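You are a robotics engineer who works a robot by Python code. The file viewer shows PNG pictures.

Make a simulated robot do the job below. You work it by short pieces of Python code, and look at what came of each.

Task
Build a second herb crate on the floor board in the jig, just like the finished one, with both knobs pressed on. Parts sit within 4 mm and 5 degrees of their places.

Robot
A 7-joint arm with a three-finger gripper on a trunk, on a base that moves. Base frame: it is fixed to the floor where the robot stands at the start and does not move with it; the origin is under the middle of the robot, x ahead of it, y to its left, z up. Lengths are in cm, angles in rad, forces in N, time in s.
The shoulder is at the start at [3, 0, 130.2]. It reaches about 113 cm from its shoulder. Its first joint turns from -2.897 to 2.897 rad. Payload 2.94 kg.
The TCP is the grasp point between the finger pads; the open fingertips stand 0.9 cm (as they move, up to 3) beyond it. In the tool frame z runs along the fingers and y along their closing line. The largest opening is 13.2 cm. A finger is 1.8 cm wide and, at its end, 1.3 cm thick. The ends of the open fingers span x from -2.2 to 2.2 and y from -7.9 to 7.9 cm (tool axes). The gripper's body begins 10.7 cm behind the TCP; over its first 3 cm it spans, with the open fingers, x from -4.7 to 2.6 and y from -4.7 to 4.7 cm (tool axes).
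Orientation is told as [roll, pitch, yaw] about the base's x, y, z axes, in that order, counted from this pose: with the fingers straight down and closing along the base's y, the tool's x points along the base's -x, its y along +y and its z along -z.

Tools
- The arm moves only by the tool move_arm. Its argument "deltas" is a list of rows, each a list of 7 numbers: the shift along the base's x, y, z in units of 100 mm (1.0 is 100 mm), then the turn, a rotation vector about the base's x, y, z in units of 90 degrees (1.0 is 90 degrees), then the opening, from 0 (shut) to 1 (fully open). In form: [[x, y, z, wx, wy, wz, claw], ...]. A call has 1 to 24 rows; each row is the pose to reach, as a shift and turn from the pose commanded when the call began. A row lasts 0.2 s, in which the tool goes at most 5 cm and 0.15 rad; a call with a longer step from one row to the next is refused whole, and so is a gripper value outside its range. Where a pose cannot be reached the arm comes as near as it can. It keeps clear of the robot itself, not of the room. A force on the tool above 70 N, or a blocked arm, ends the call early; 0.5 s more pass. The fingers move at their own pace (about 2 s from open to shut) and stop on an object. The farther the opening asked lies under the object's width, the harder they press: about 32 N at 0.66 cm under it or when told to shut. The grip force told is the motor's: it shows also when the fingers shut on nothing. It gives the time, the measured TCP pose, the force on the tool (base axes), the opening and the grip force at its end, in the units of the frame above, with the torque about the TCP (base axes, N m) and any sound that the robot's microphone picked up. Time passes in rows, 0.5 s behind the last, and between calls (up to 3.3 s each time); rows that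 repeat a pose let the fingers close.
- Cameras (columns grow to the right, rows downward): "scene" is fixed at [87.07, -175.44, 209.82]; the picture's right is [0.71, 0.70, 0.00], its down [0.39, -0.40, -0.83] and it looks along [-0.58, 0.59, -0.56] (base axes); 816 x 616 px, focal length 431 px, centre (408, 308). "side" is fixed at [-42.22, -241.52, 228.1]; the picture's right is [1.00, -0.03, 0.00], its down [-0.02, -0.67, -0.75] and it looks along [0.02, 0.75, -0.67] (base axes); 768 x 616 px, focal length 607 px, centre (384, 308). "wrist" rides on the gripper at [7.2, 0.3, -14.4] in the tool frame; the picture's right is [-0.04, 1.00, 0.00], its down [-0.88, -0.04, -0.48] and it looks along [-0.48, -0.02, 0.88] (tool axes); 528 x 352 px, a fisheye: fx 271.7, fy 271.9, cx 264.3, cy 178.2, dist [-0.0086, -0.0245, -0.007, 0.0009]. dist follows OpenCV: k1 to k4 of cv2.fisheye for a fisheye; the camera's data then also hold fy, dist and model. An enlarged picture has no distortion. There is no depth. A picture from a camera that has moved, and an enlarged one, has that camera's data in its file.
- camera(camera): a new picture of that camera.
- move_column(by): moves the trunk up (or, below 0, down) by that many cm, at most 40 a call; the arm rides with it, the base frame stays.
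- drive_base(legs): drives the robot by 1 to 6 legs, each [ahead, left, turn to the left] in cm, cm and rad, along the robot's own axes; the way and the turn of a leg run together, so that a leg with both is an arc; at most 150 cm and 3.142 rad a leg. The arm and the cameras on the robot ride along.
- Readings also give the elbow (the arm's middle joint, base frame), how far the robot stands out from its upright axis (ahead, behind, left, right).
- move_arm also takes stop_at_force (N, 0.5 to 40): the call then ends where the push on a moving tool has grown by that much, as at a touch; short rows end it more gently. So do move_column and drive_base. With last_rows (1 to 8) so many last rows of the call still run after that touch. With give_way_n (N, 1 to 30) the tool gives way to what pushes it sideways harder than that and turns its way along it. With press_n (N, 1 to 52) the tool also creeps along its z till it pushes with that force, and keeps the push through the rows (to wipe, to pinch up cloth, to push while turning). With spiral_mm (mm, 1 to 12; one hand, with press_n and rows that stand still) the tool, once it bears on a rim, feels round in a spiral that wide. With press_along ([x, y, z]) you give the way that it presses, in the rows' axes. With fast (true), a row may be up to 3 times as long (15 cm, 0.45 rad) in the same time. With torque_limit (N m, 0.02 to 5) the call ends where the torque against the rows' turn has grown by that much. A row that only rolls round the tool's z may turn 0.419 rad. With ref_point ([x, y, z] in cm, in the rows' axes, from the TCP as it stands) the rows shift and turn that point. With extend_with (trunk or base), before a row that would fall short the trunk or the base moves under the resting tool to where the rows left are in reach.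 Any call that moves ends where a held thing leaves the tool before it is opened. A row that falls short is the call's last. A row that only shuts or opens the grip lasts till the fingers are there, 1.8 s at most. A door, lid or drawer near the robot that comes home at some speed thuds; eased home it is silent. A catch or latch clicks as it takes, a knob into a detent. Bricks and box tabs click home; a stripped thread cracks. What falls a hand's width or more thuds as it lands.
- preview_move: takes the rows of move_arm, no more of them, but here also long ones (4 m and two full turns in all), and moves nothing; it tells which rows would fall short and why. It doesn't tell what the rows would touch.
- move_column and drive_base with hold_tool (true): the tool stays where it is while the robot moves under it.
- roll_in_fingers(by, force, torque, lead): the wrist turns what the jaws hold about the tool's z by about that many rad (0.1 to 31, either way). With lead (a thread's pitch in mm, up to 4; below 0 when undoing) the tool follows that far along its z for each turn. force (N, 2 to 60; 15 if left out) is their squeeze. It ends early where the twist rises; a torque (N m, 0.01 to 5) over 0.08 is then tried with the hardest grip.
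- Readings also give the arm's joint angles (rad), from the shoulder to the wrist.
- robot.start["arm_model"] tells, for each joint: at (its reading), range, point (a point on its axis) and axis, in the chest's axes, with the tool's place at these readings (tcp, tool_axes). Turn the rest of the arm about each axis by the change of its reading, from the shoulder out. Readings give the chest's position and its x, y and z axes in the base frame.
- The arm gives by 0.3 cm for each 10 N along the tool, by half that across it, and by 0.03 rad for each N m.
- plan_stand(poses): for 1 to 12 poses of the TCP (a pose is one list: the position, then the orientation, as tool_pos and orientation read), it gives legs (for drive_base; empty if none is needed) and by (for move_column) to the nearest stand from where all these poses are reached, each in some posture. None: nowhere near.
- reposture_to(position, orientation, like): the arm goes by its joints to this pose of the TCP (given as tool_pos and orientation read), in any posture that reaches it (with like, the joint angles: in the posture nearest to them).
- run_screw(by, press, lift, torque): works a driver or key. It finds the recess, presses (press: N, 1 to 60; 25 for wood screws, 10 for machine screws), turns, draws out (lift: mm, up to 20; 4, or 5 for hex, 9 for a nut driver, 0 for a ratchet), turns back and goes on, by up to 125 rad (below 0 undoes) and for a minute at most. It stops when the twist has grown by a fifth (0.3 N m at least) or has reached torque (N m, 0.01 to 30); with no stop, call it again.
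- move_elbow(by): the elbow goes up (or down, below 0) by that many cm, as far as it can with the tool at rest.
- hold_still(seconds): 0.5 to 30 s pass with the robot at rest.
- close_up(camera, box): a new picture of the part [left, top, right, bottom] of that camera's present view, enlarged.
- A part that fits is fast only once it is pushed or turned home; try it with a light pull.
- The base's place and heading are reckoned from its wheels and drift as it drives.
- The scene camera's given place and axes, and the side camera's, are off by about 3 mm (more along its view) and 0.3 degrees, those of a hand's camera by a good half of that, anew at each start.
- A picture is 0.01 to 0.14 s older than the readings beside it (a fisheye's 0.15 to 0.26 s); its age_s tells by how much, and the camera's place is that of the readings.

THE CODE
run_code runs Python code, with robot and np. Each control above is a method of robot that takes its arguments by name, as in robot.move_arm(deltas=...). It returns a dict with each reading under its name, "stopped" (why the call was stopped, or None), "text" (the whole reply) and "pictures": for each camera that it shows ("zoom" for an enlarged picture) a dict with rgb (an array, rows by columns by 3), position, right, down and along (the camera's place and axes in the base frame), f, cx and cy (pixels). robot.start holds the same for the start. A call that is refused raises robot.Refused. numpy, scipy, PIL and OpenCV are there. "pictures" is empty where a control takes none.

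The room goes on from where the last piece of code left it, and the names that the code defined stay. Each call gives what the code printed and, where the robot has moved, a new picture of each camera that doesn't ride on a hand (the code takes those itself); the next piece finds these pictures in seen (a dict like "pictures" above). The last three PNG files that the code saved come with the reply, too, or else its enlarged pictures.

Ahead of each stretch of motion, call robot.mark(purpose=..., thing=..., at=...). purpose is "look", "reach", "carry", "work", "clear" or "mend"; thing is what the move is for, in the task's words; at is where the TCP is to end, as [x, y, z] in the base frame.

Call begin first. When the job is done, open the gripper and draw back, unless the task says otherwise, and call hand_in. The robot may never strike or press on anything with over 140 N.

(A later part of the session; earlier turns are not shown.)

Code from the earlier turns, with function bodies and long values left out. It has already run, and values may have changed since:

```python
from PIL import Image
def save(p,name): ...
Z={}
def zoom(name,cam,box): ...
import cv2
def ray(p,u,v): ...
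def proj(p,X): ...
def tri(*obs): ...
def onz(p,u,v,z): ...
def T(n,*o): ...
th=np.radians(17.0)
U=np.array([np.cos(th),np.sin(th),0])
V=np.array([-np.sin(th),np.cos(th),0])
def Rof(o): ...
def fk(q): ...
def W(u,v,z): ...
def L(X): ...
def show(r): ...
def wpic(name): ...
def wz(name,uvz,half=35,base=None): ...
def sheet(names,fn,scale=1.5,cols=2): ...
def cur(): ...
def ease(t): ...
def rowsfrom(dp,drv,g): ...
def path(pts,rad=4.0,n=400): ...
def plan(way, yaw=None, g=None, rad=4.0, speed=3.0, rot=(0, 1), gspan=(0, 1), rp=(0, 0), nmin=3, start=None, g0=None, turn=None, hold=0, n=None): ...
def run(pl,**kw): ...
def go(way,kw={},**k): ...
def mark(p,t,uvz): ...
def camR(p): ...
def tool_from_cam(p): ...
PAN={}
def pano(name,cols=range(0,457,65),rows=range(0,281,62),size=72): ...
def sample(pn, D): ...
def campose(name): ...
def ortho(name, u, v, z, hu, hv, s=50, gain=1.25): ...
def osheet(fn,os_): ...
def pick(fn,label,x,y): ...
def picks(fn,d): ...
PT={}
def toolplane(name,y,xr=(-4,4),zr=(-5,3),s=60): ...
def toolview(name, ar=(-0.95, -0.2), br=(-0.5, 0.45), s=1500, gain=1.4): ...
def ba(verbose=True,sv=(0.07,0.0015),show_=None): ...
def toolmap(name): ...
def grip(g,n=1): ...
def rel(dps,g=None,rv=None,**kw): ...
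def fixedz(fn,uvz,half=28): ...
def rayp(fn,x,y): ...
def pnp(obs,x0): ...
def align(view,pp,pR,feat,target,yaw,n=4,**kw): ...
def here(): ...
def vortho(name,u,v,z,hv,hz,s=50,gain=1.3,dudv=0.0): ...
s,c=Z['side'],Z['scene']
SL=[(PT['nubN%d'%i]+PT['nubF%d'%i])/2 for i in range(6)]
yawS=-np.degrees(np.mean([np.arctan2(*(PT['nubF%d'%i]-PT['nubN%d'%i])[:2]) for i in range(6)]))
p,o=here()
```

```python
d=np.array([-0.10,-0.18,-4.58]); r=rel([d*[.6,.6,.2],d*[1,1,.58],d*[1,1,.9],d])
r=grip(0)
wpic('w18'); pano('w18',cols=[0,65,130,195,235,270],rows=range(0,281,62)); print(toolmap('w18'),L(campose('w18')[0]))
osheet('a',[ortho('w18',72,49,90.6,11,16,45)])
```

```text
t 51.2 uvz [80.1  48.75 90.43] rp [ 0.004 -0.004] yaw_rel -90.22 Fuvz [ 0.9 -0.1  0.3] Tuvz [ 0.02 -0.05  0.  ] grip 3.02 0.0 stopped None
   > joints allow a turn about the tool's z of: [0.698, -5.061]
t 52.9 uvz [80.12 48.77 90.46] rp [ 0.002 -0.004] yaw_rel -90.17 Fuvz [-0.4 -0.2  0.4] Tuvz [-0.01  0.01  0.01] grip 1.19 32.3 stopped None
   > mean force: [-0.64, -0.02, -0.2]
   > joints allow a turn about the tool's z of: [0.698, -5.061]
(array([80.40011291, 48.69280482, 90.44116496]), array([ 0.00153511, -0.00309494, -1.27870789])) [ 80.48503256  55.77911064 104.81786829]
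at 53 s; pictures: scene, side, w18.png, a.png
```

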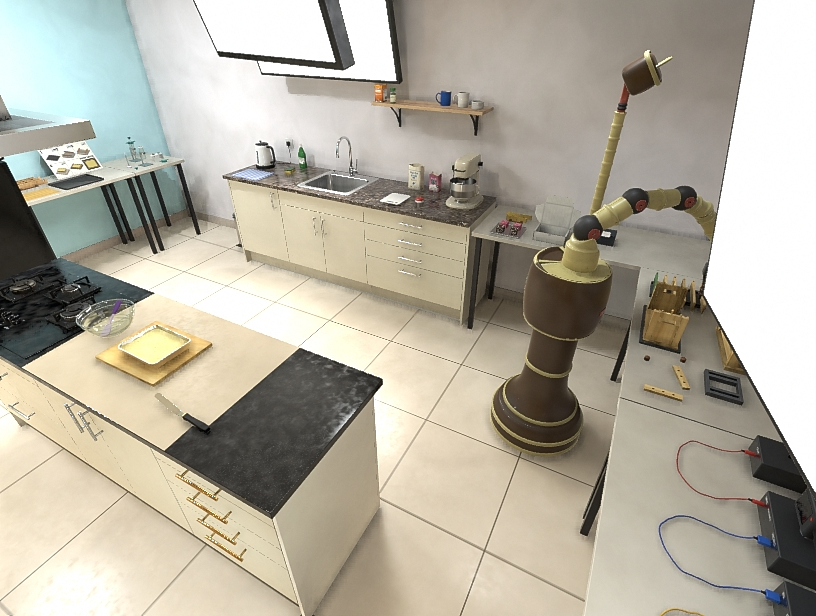

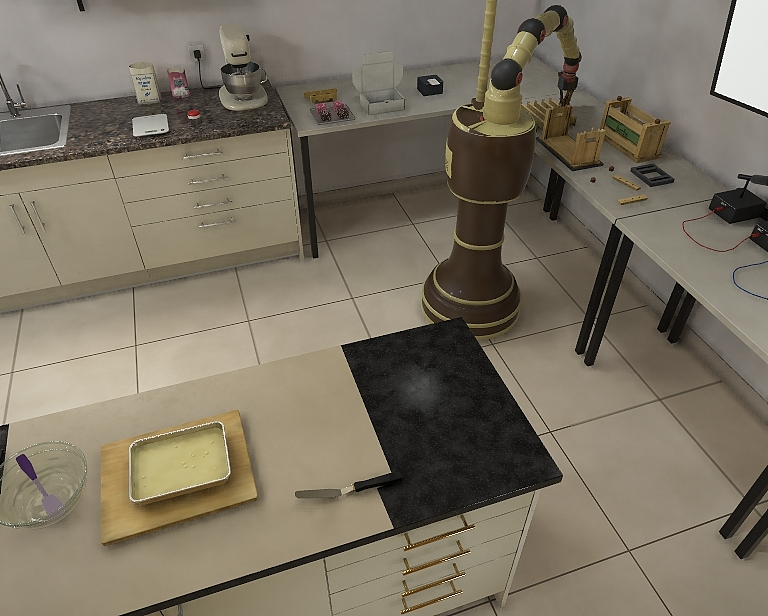

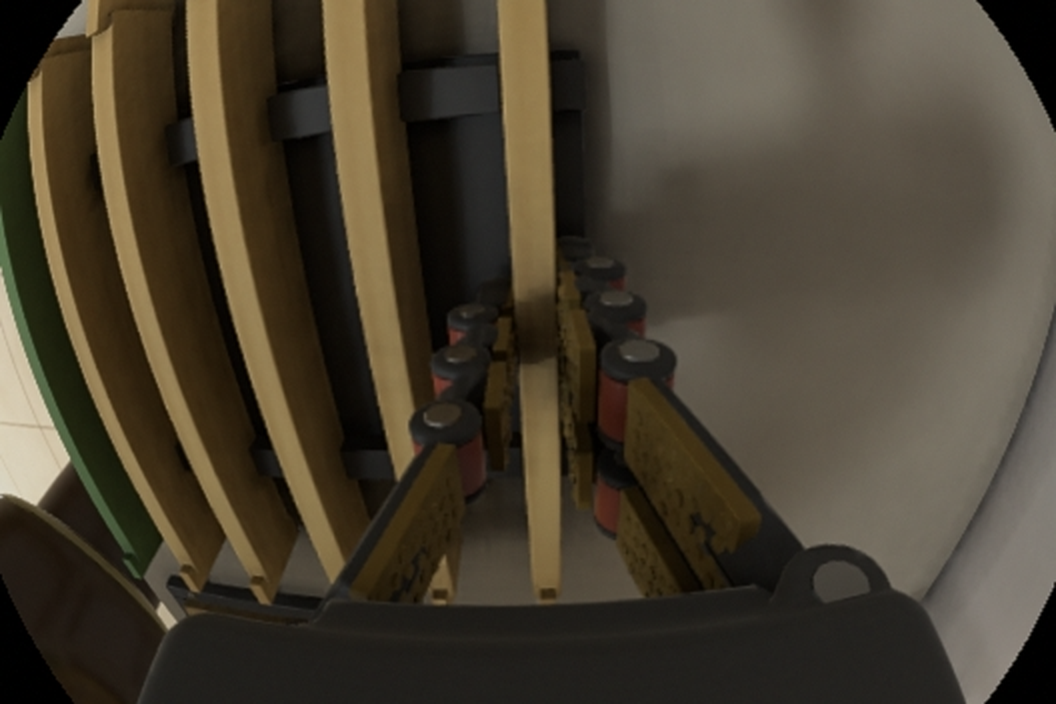

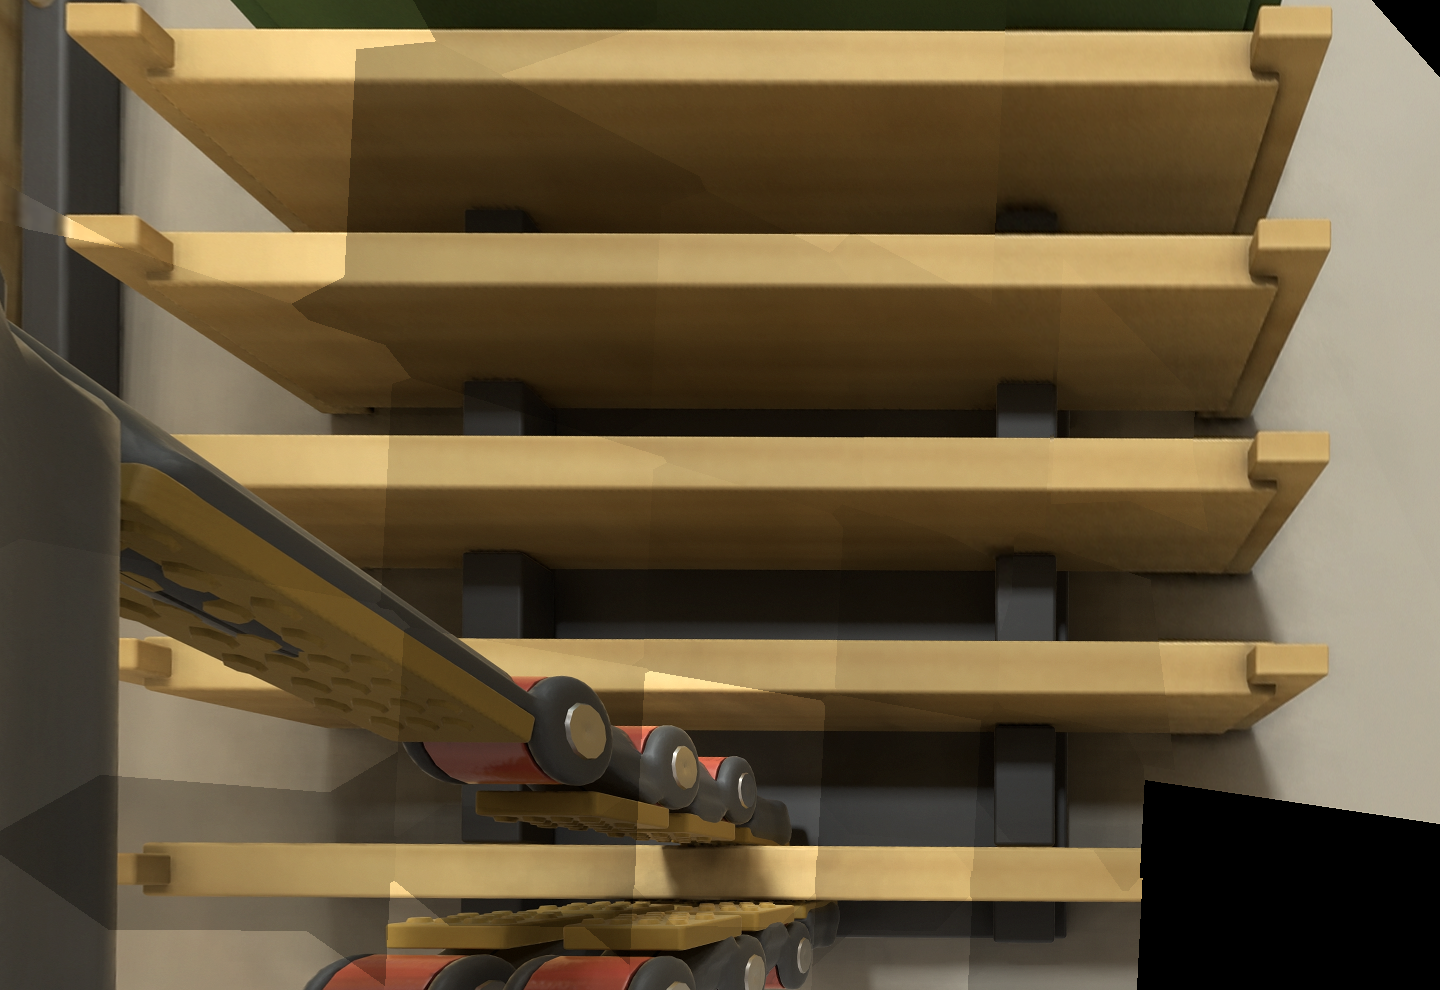

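```python
CB=np.array([62.28,11.93]); GU=5.46
def carry_slat(u,v,yaw,name,zend,zh=107.6):
    mark('carry',name,(u,v,zend))
    r=rel([(0,0,z) for z in (0.3,0.8,1.3,1.8)],stop_at_force=10)
    assert not r['stopped']
    p,o=here()
    return go([(p[0]+(u-p[0])*0.15,p[1]-2.5,111.5),(u,v+1,111.5),(u,v,zh+0.5),(u,v,zh)],rad=[4,3,0.3],yaw=yaw,start=(p,o),speed=3.4,hold=1)
r=carry_slat(CB[0]+GU,CB[1]-0.03,-90.35,'plain slat for the back, bottom row',92)
def hoverpics(n,u):
    pano(n,cols=[65,130,195,235,270,325,390],rows=range(0,281,62)); tp,to=toolmap(n); print(tp,np.degrees(to-[0,0,th]),L(campose(n)[0]))
    osheet('a',[ortho(n,62.3,11,87.83,9,14,55)])
    osheet('b',[ortho(n,62.3,-1,102.88,8,3,60),ortho(n,u,11,tp[2]+0.15,2,12,45)])
hoverpics('w19',CB[0]+GU)
fixedz('c',(CB[0]+GU,12,104),22)
```

```text
t 54.2 uvz [80.31 48.81 92.31] rp [ 0.002 -0.004] yaw_rel -90.22 Fuvz [-1.1 -0.5 -0.6] Tuvz [0.02 0.04 0.  ] grip 1.19 32.1 stopped None
   > joints allow a turn about the tool's z of: [0.698, -5.061]
rows 18
t 58.3 uvz [ 67.63  11.72 107.59] rp [-0.004  0.001] yaw_rel -90.28 Fuvz [-0.5  1.1  0. ] Tuvz [-0.02 -0.02 -0.01] grip 1.19 31.9 stopped None
   > joints allow a turn about the tool's z of: [1.222, -4.538]
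[ 67.6420668   11.81253275 107.57778603] [ -0.2153438    0.09287775 -90.31046405] [ 67.80840199  18.83107587 121.98831695]
at 58 s; pictures: scene, side, a.png, b.png, c.png
```

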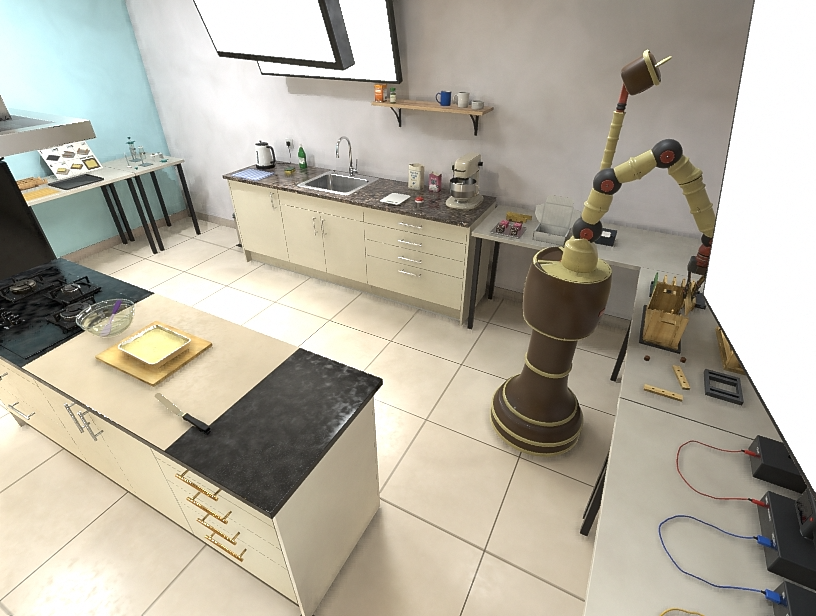

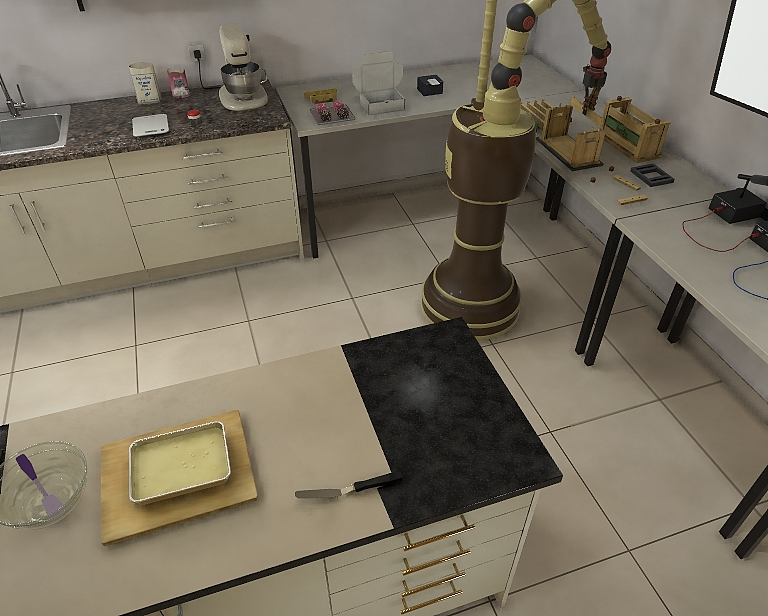

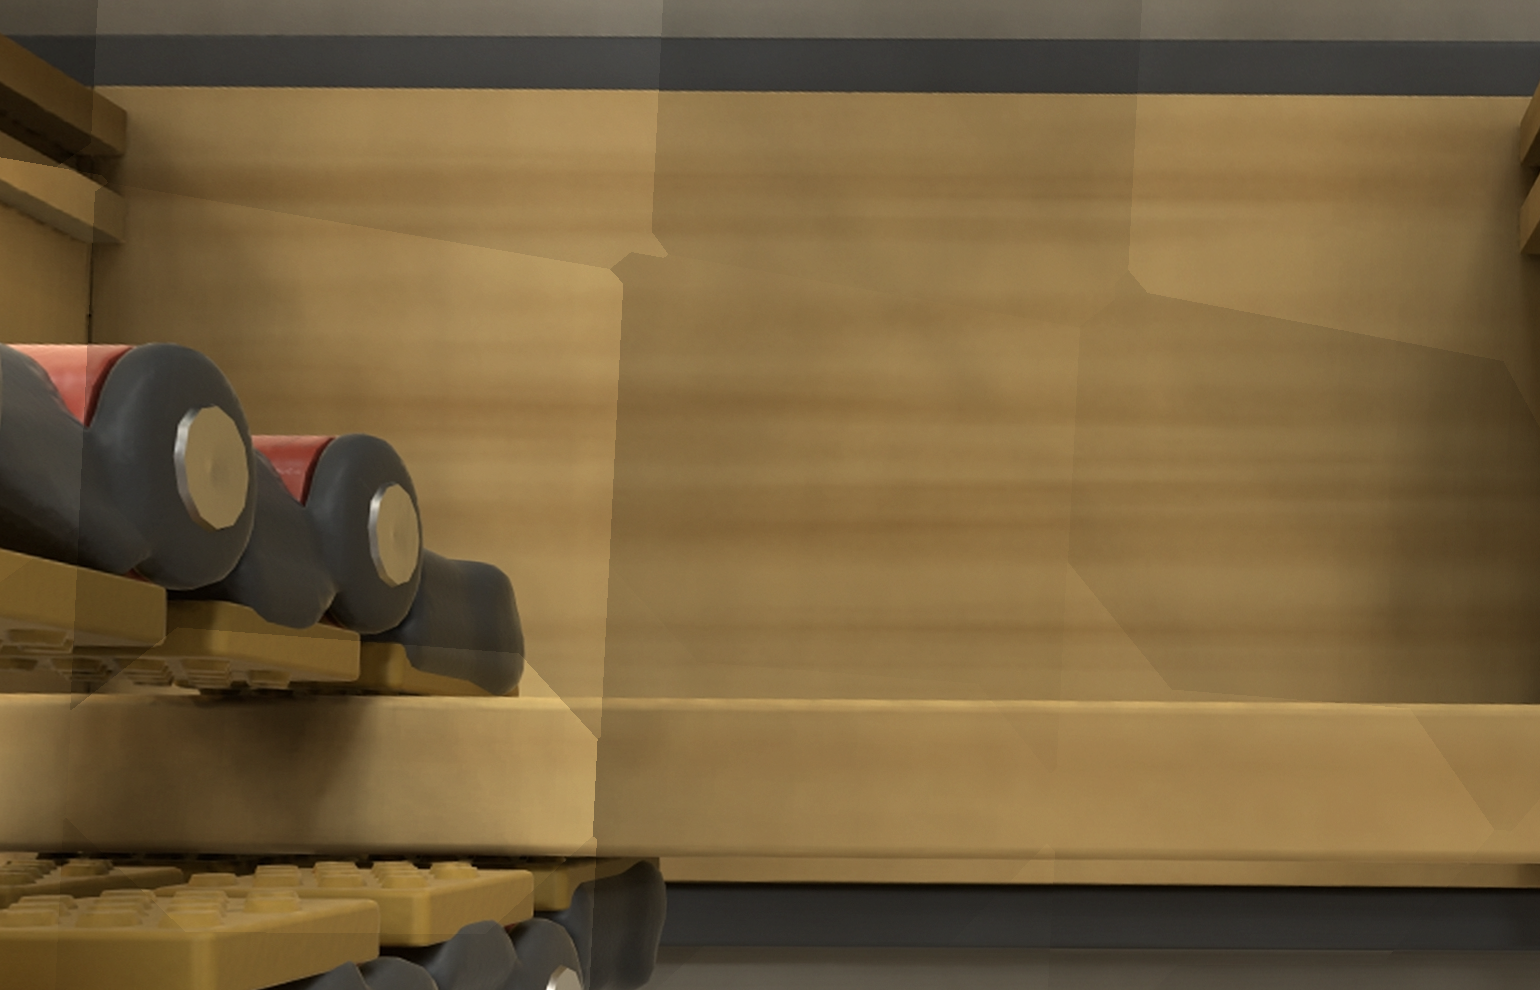

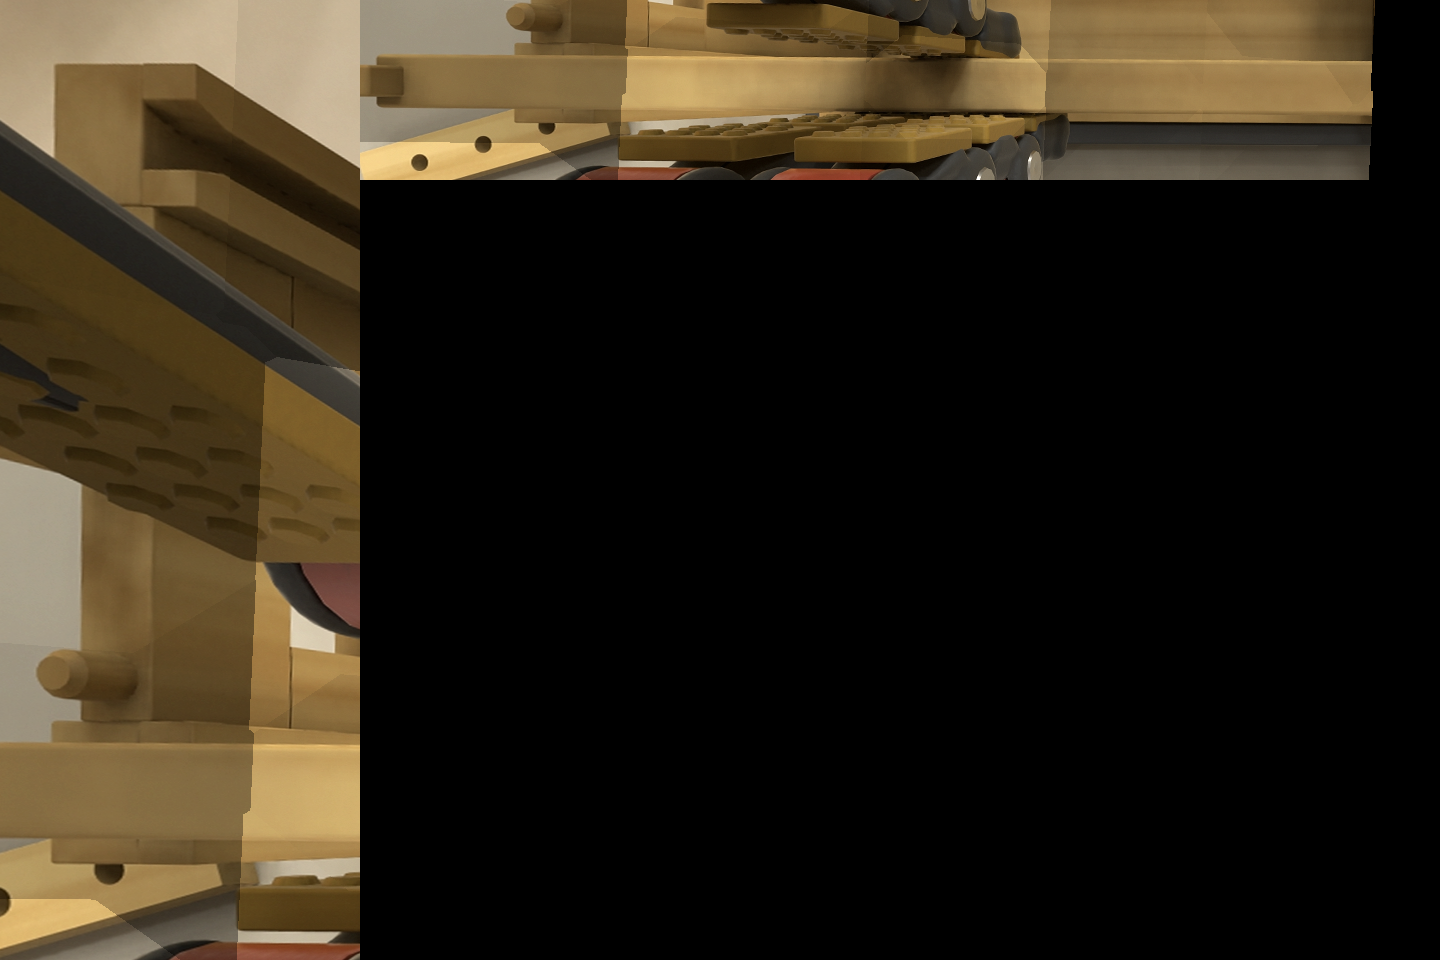

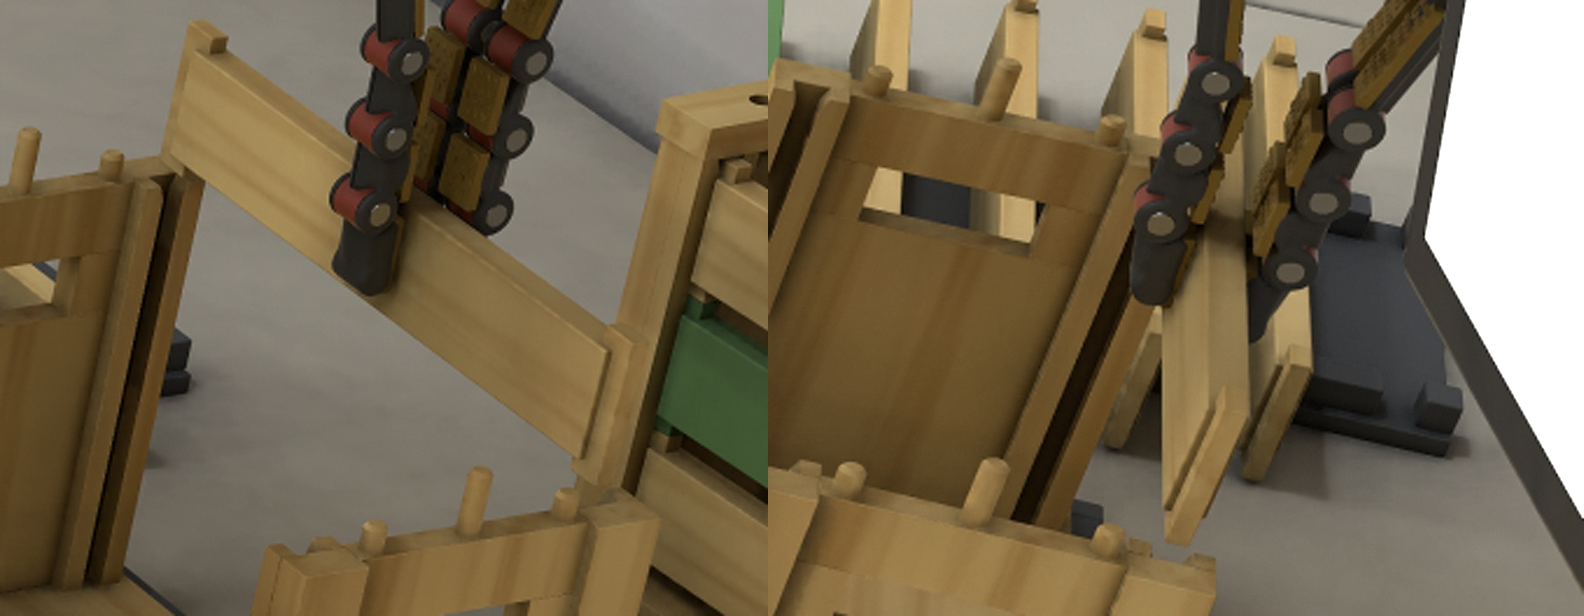

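```python
def slide(du,dv,depth,dyaw=0.0,f=8):
    zs=[0.15,0.45,0.8,1.2]+list(np.linspace(1.2,depth-0.8,max(2,int((depth-2)/1.0)+1))[1:])+[depth-0.4,depth-0.1,depth+0.2,depth+0.5]
    return rel([(du,dv,-z) for z in zs],rv=[np.radians([0,0,dyaw])]*len(zs),stop_at_force=f)
r=slide(0,0.01,107.58-91.98)
wpic('w20'); fixedz('c',(CB[0]+GU,12,94),30)
```

```text
t 66.0 uvz [67.67 11.79 92.01] rp [-0.004 -0.001] yaw_rel -90.17 Fuvz [0.3 0.  0.6] Tuvz [-0.09 -0.01  0.02] grip 1.19 32.3 stopped stopped in row 21: the force on the tool changed by as much as was asked; the commanded pose now lies on the row's line, as far along as the tool got
   > joints allow a turn about the tool's z of: [1.222, -4.538]
   > stopped in row 21: the force on the tool changed by as much as was asked; the commanded pose now lies on the row's line, as far along as the tool got
at 66 s; pictures: scene, side, w20.png, c.png
```

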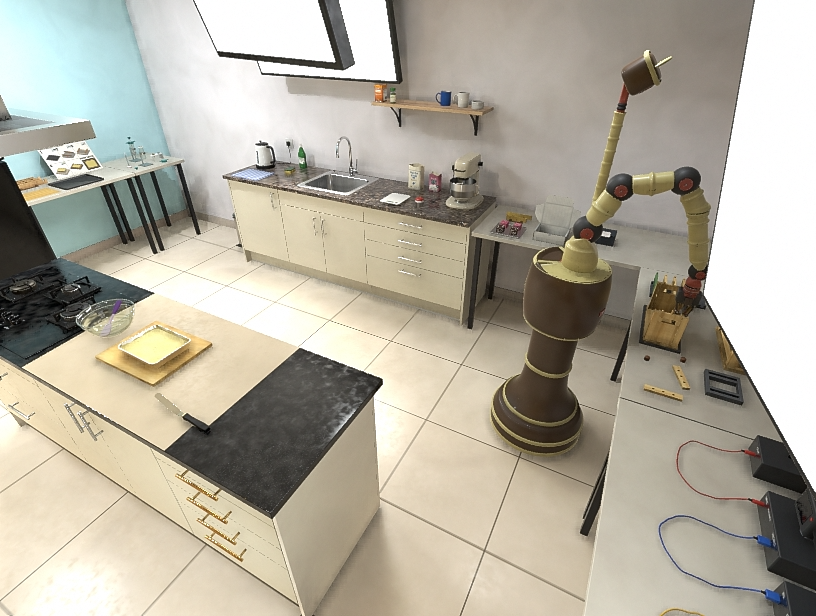

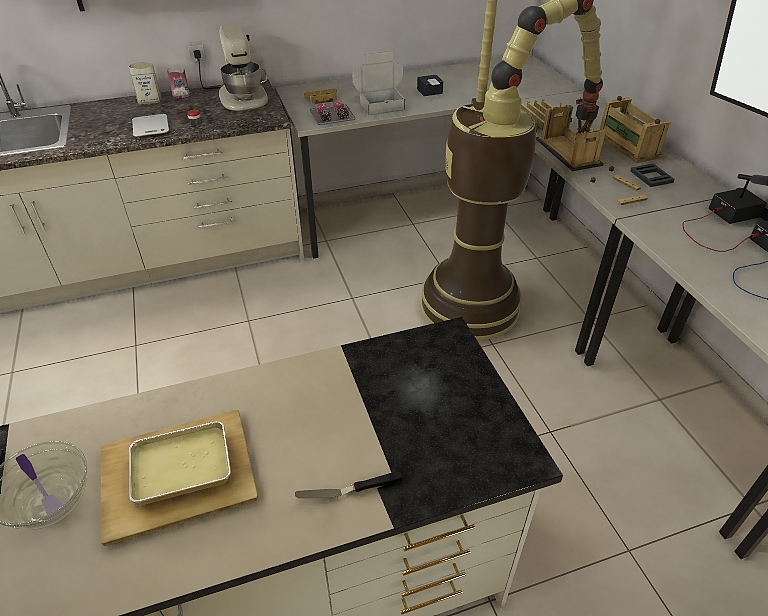

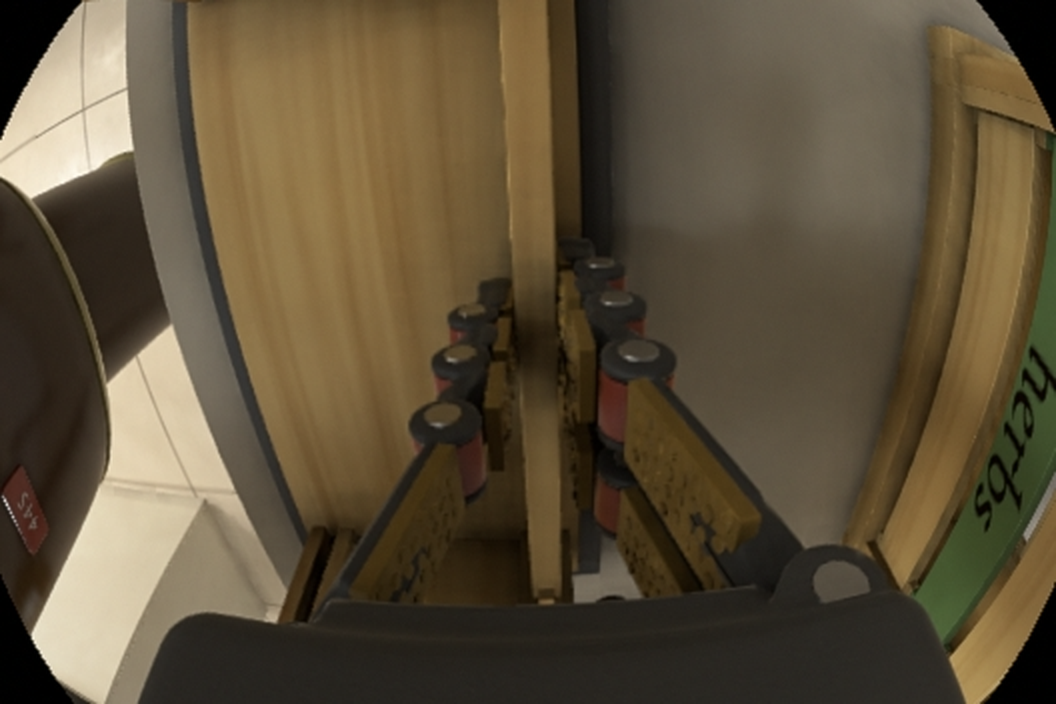

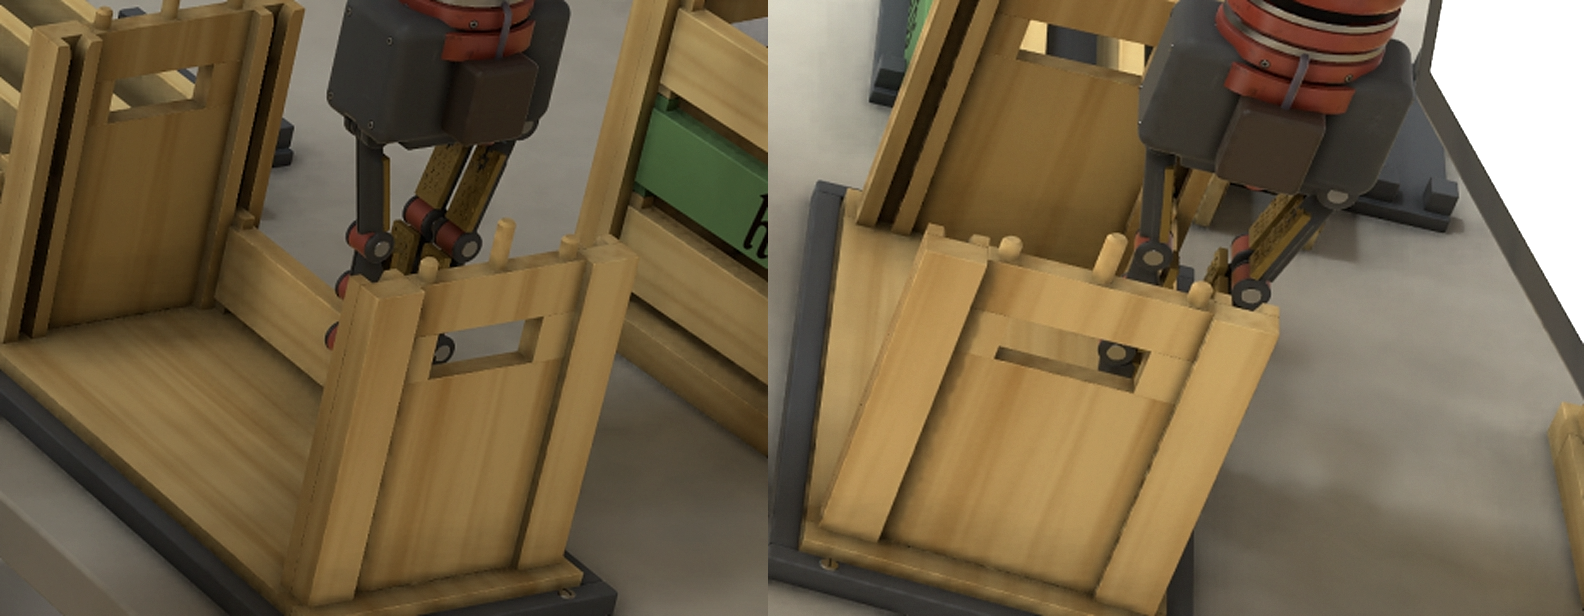

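```python
def fetch_slat(i,prev,name):
    p,o=here()
    mark('clear',prev,(p[0],p[1],110))
    r=grip(3.0)
    u,v=SL[i][0]-0.1,SL[i][1]-0.03
    mark('reach',name,(u,v,90.4))
    r=go([(p[0],p[1],111),(u,v-10,111),(u,v,101),(u,v,94.5)],rad=[5,6,4],yaw=-90.25,start=(p,o),speed=3.6)
    assert not r['stopped']
    r=go([(u,v,92.5),(u,v,90.42)],rad=1,yaw=-90.25,start=here(),n=4)
    assert not r['stopped'] and np.linalg.norm(r['wrist_force'])<4
    r=grip(0); assert 1.0<r['grip_width']<1.4
def hoverpics(n,u):
    pano(n,cols=[0,65,130,195,235,270,325,390,455],rows=range(0,281,62)); tp,to=toolmap(n); print(tp,np.degrees(to-[0,0,th]),L(campose(n)[0]))
    a=ortho(n,62.3,12,87.83,8,14,40); b=ortho(n,62.3,-1.5,102.88,8,2.5,60); c=ortho(n,round(u,1),11,tp[2]+0.15,2,12,45)
    im=np.zeros((960,1420,3),np.uint8); im[:960,:300]=b['im']; im[:640,300:]=a['im']; im[700:880,300:1380]=c['im']
    Image.fromarray(im).save('a.png'); print('left: u=54.3+y/60 v=-4+x/60; top: u=54.3+y/40, v=-2+(x-300)/40; low: u=%.1f+(y-700)/45 v=-1+(x-300)/45'%(round(u,1)-2))
fetch_slat(4,'plain slat for the back, bottom row','plain slat for the back, middle row')
r=carry_slat(67.72,11.88,-90.35,'plain slat for the back, middle row',96.9)
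hoverpics('w21',67.7); fixedz('c',(CB[0]+GU,12,104),22)
```

```text
t 67.0 uvz [67.67 11.79 91.96] rp [0.002 0.001] yaw_rel -90.22 Fuvz [-0.4  0.5  0.2] Tuvz [-0.05  0.01 -0.01] grip 3.0 0.1 stopped None
   > mean force: [-0.01, 0.08, -0.19]
   > joints allow a turn about the tool's z of: [1.222, -4.538]
rows 19
t 71.2 uvz [75.78 48.77 94.39] rp [0.002 0.001] yaw_rel -90.22 Fuvz [ 0.6 -0.3 -0.2] Tuvz [ 0.04  0.01 -0.02] grip 3.0 0.0 stopped None
   > joints allow a turn about the tool's z of: [0.698, -5.061]
rows 4
t 72.5 uvz [75.86 48.77 90.55] rp [0.002 0.001] yaw_rel -90.22 Fuvz [ 0.8 -0.1  0.3] Tuvz [-0.04  0.01  0.  ] grip 3.0 0.0 stopped None
   > joints allow a turn about the tool's z of: [0.698, -5.061]
t 73.4 uvz [75.87 48.8  90.52] rp [-0.002 -0.001] yaw_rel -90.57 Fuvz [-0.6 -0.6  0.4] Tuvz [0.01 0.03 0.07] grip 1.22 29.7 stopped None
   > mean force: [-0.46, -0.33, -0.05]
   > joints allow a turn about the tool's z of: [0.698, -5.061]
t 74.6 uvz [75.69 48.84 92.36] rp [-0.002  0.   ] yaw_rel -90.74 Fuvz [ 0.4 -0.3 -0.7] Tuvz [ 0.    0.01 -0.02] grip 1.22 31.4 stopped None
   > joints allow a turn about the tool's z of: [0.698, -5.061]
rows 18
t 79.2 uvz [ 67.79  11.8  107.37] rp [0.001 0.002] yaw_rel -90.17 Fuvz [ 0.5 -0.3 -1.1] Tuvz [0.01 0.02 0.  ] grip 1.22 32.3 stopped None
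   > joints allow a turn about the tool's z of: [1.222, -4.538]
[ 67.79569408  11.85000299 107.45022926] [-3.21270483e-02  1.45687359e-01 -9.01750120e+01] [ 67.89988782  18.85498242 121.86744558]
left: u=54.3+y/60 v=-4+x/60; top: u=54.3+y/40, v=-2+(x-300)/40; low: u=65.7+(y-700)/45 v=-1+(x-300)/45
at 79 s; pictures: scene, side, a.png, c.png
```

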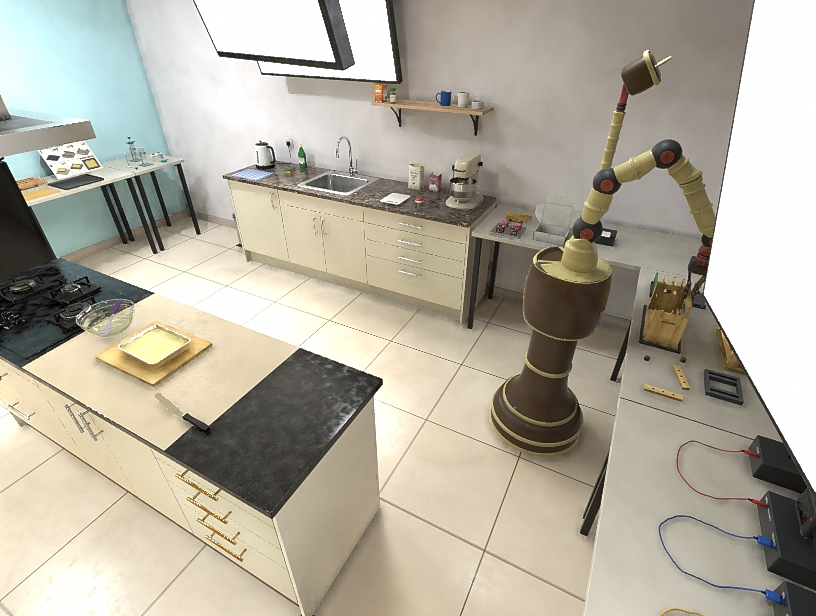

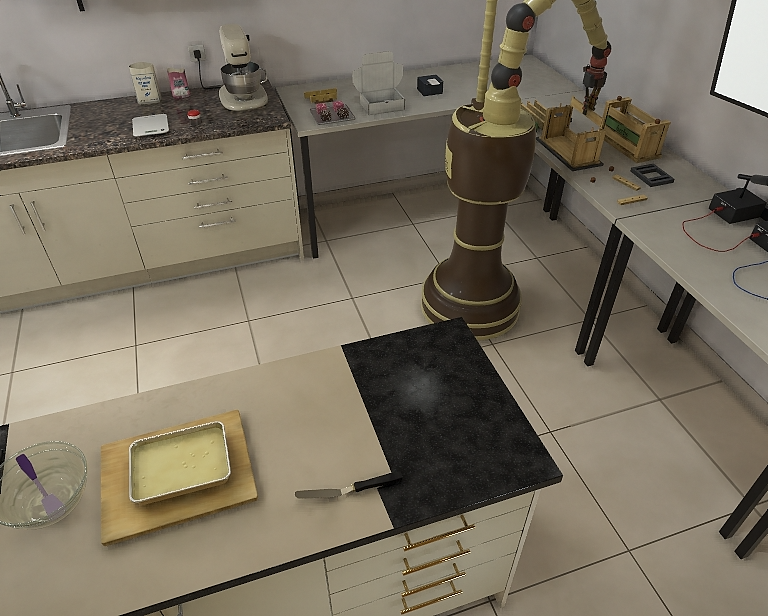

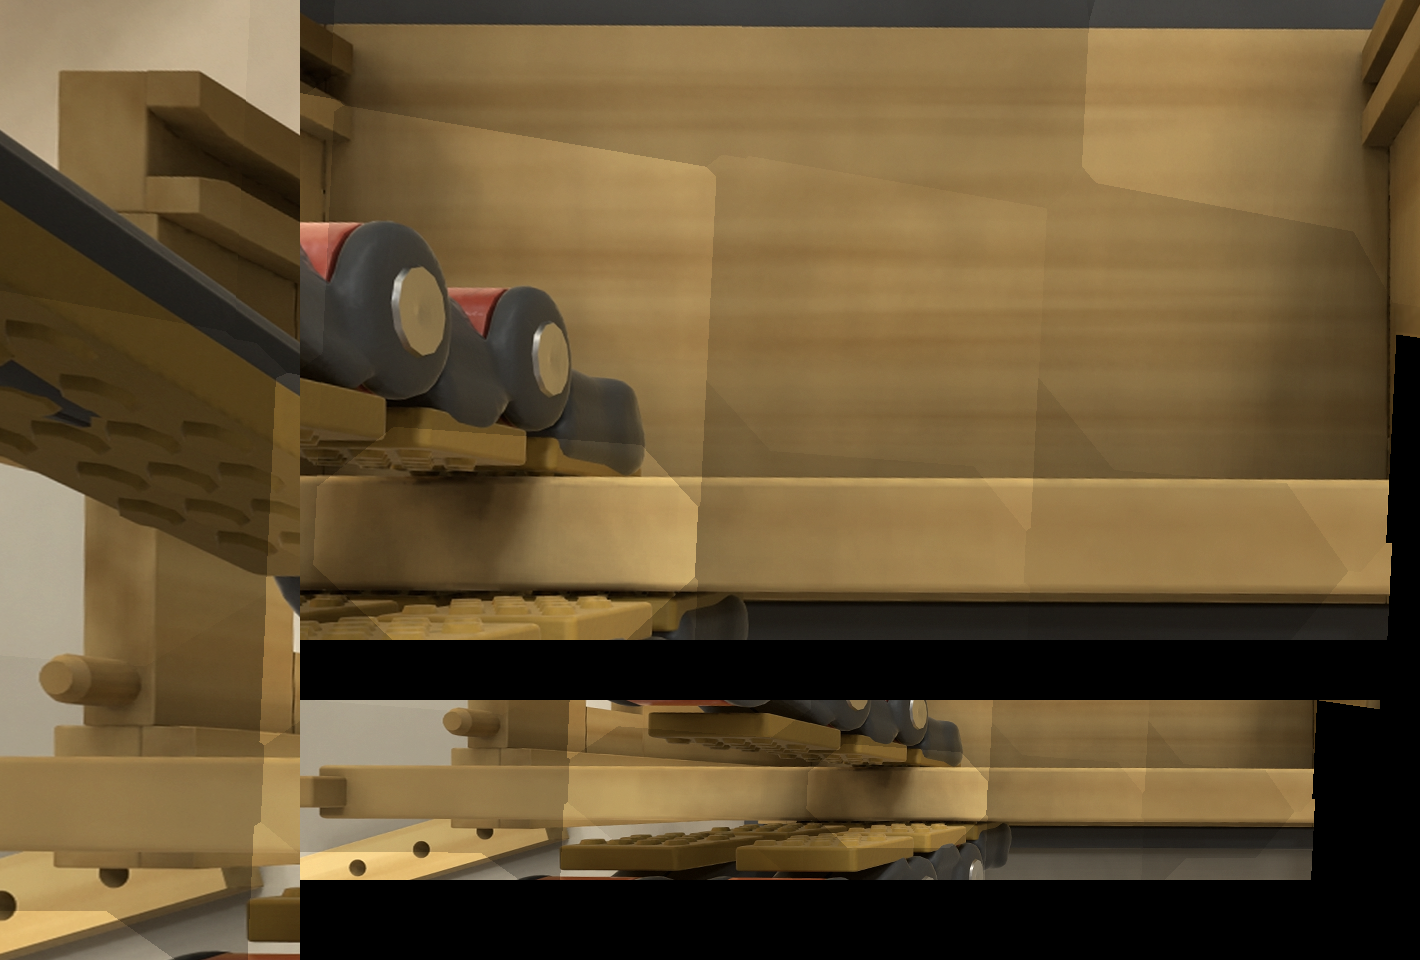

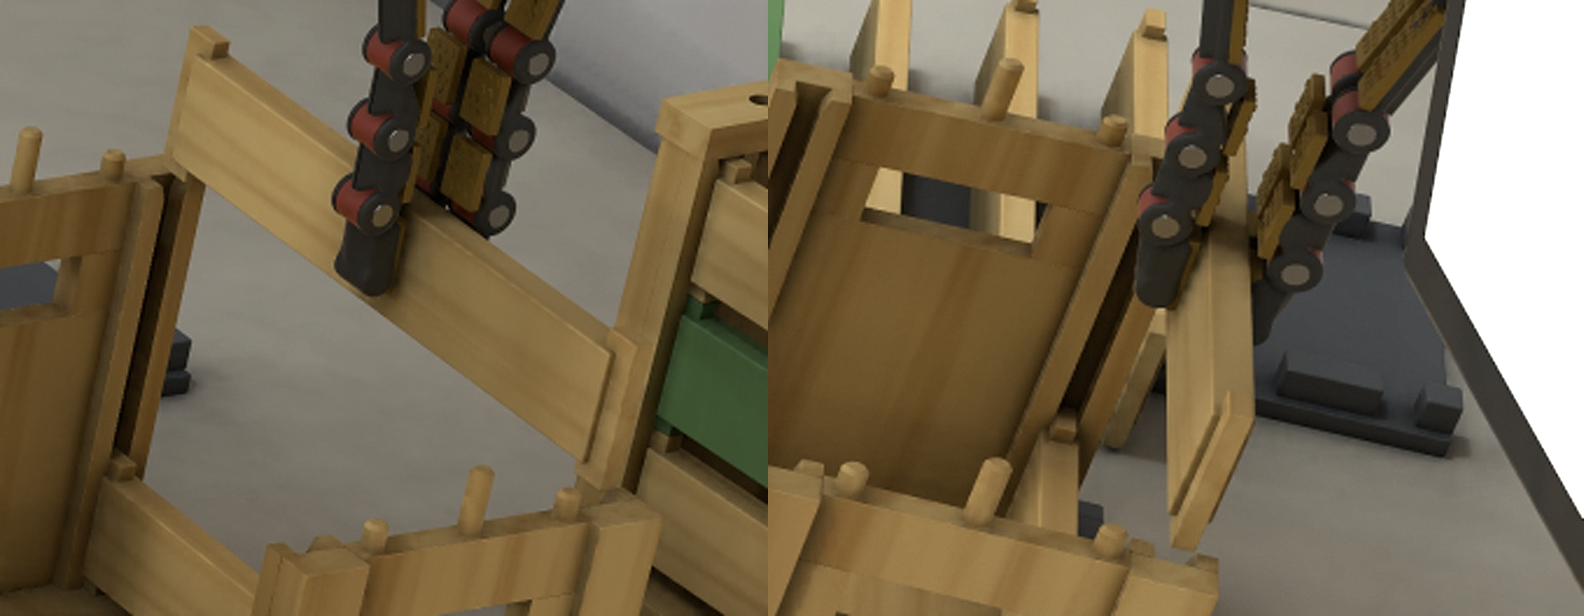

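```python
r=slide(-0.13,0.04,107.45-96.95,dyaw=-0.12)
fixedz('c',(CB[0]+GU,12,97),30)
```

```text
t 84.9 uvz [67.69 11.86 97.08] rp [0.003 0.002] yaw_rel -90.17 Fuvz [ 0.1 -0.7 -0.3] Tuvz [-0.03 -0.01 -0.05] grip 1.22 32.3 stopped stopped in row 16: the force on the tool changed by as much as was asked; the commanded pose now lies on the row's line, as far along as the tool got
   > joints allow a turn about the tool's z of: [1.222, -4.538]
   > stopped in row 16: the force on the tool changed by as much as was asked; the commanded pose now lies on the row's line, as far along as the tool got
at 85 s; pictures: scene, side, c.png
```

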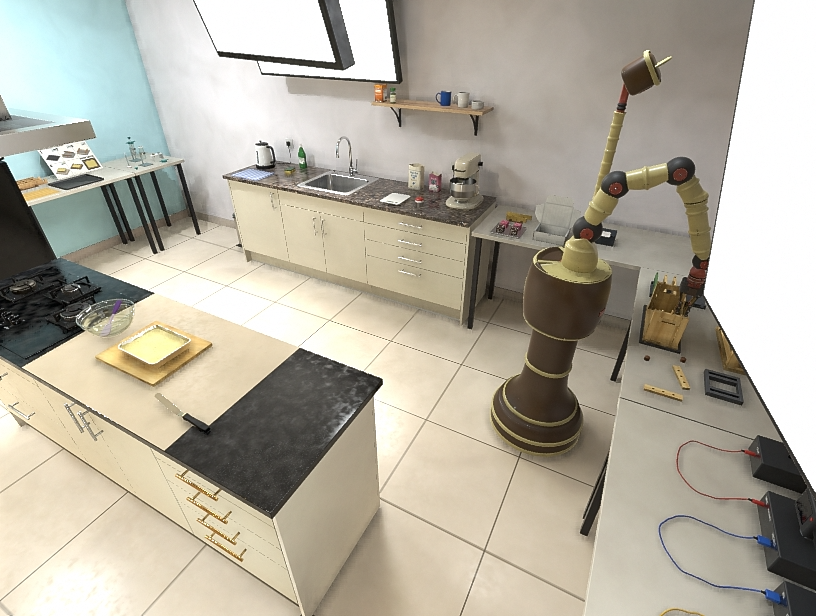

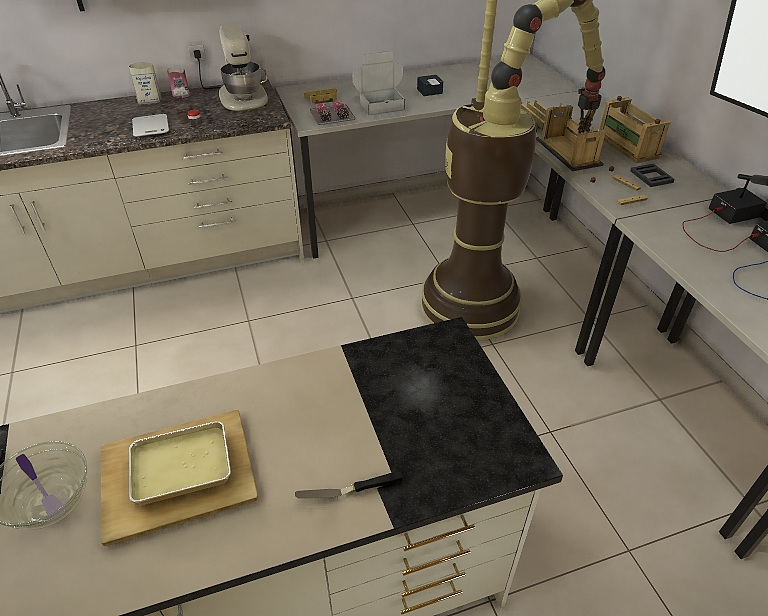

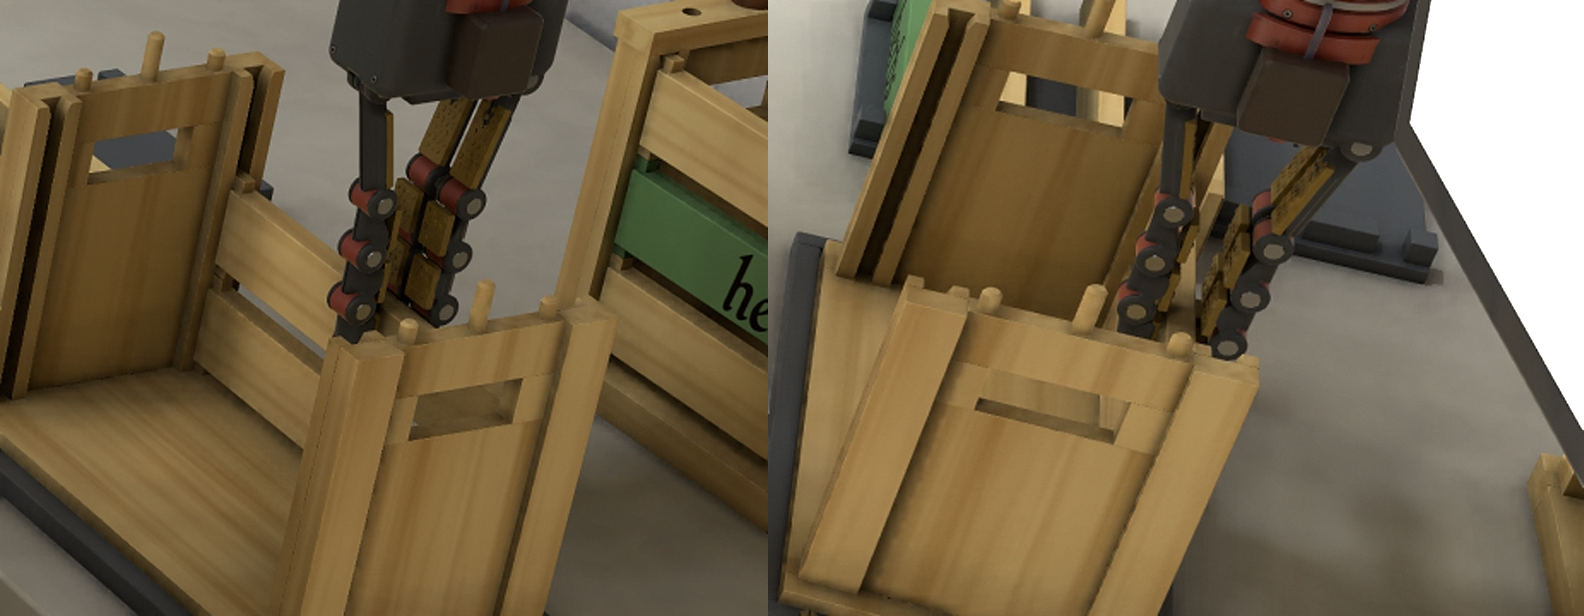

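```python
def fetch_slat(i,prev,name):
    p,o=here()
    mark('clear',prev,(p[0],p[1],110))
    r=grip(3.0)
    u,v=SL[i][0]-0.1,SL[i][1]-0.03
    mark('reach',name,(u,v,90.4))
    pl=plan([(p[0],p[1],111),(u,v-10,111),(u,v,102),(u,v,90.42)],rad=[4,6,4],yaw=-90.35,start=(p,o),speed=3.2,rot=(0.1,0.8)); assert len(pl[0])<=24
    r=run(pl)
    assert not r['stopped'] and np.linalg.norm(r['wrist_force'])<4
    r=grip(0); assert 1.0<r['grip_width']<1.4
fetch_slat(3,'plain slat for the back, middle row','plain slat for the back, top row')
r=carry_slat(67.66,11.88,-90.4,'plain slat for the back, top row',101.9)
hoverpics('w22',67.7); fixedz('c',(CB[0]+GU,12,104),22)
```

```text
t 85.8 uvz [67.66 11.71 96.98] rp [0.001 0.   ] yaw_rel -90.17 Fuvz [-0.5  0.1 -0.2] Tuvz [0.01 0.01 0.01] grip 2.99 0.1 stopped None
   > mean force: [0.01, 0.12, 0.31]
   > joints allow a turn about the tool's z of: [1.222, -4.538]
rows 20
t 90.1 uvz [71.21 48.74 90.5 ] rp [0. 0.] yaw_rel -90.17 Fuvz [ 0.3  0.4 -0.6] Tuvz [ 0.02 -0.02  0.  ] grip 2.99 0.0 stopped None
   > joints allow a turn about the tool's z of: [0.698, -5.236]
t 91.3 uvz [71.22 48.76 90.51] rp [0. 0.] yaw_rel -90.17 Fuvz [-0.2  0.8  0.9] Tuvz [0.06 0.01 0.01] grip 1.2 30.9 stopped None
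   > mean force: [0.19, -0.16, 0.15]
   > joints allow a turn about the tool's z of: [0.698, -5.236]
t 92.6 uvz [71.15 48.71 92.25] rp [0. 0.] yaw_rel -90.17 Fuvz [ 0.4  0.6 -0.1] Tuvz [ 0.01 -0.01 -0.02] grip 1.2 31.8 stopped None
   > joints allow a turn about the tool's z of: [0.698, -5.236]
rows 18
t 96.5 uvz [ 67.74  11.79 107.8 ] rp [0. 0.] yaw_rel -90.17 Fuvz [ 0.2  0.1 -1.2] Tuvz [-0.02 -0.03 -0.01] grip 1.2 32.1 stopped None
   > joints allow a turn about the tool's z of: [1.222, -4.538]
[ 67.7790096   11.88368626 107.62391295] [-1.52393429e-01  5.02587073e-02 -9.02122781e+01] [ 67.91732667  18.91249568 122.02819756]
left: u=54.3+y/60 v=-4+x/60; top: u=54.3+y/40, v=-2+(x-300)/40; low: u=65.7+(y-700)/45 v=-1+(x-300)/45
at 97 s; pictures: scene, side, a.png, c.png
```

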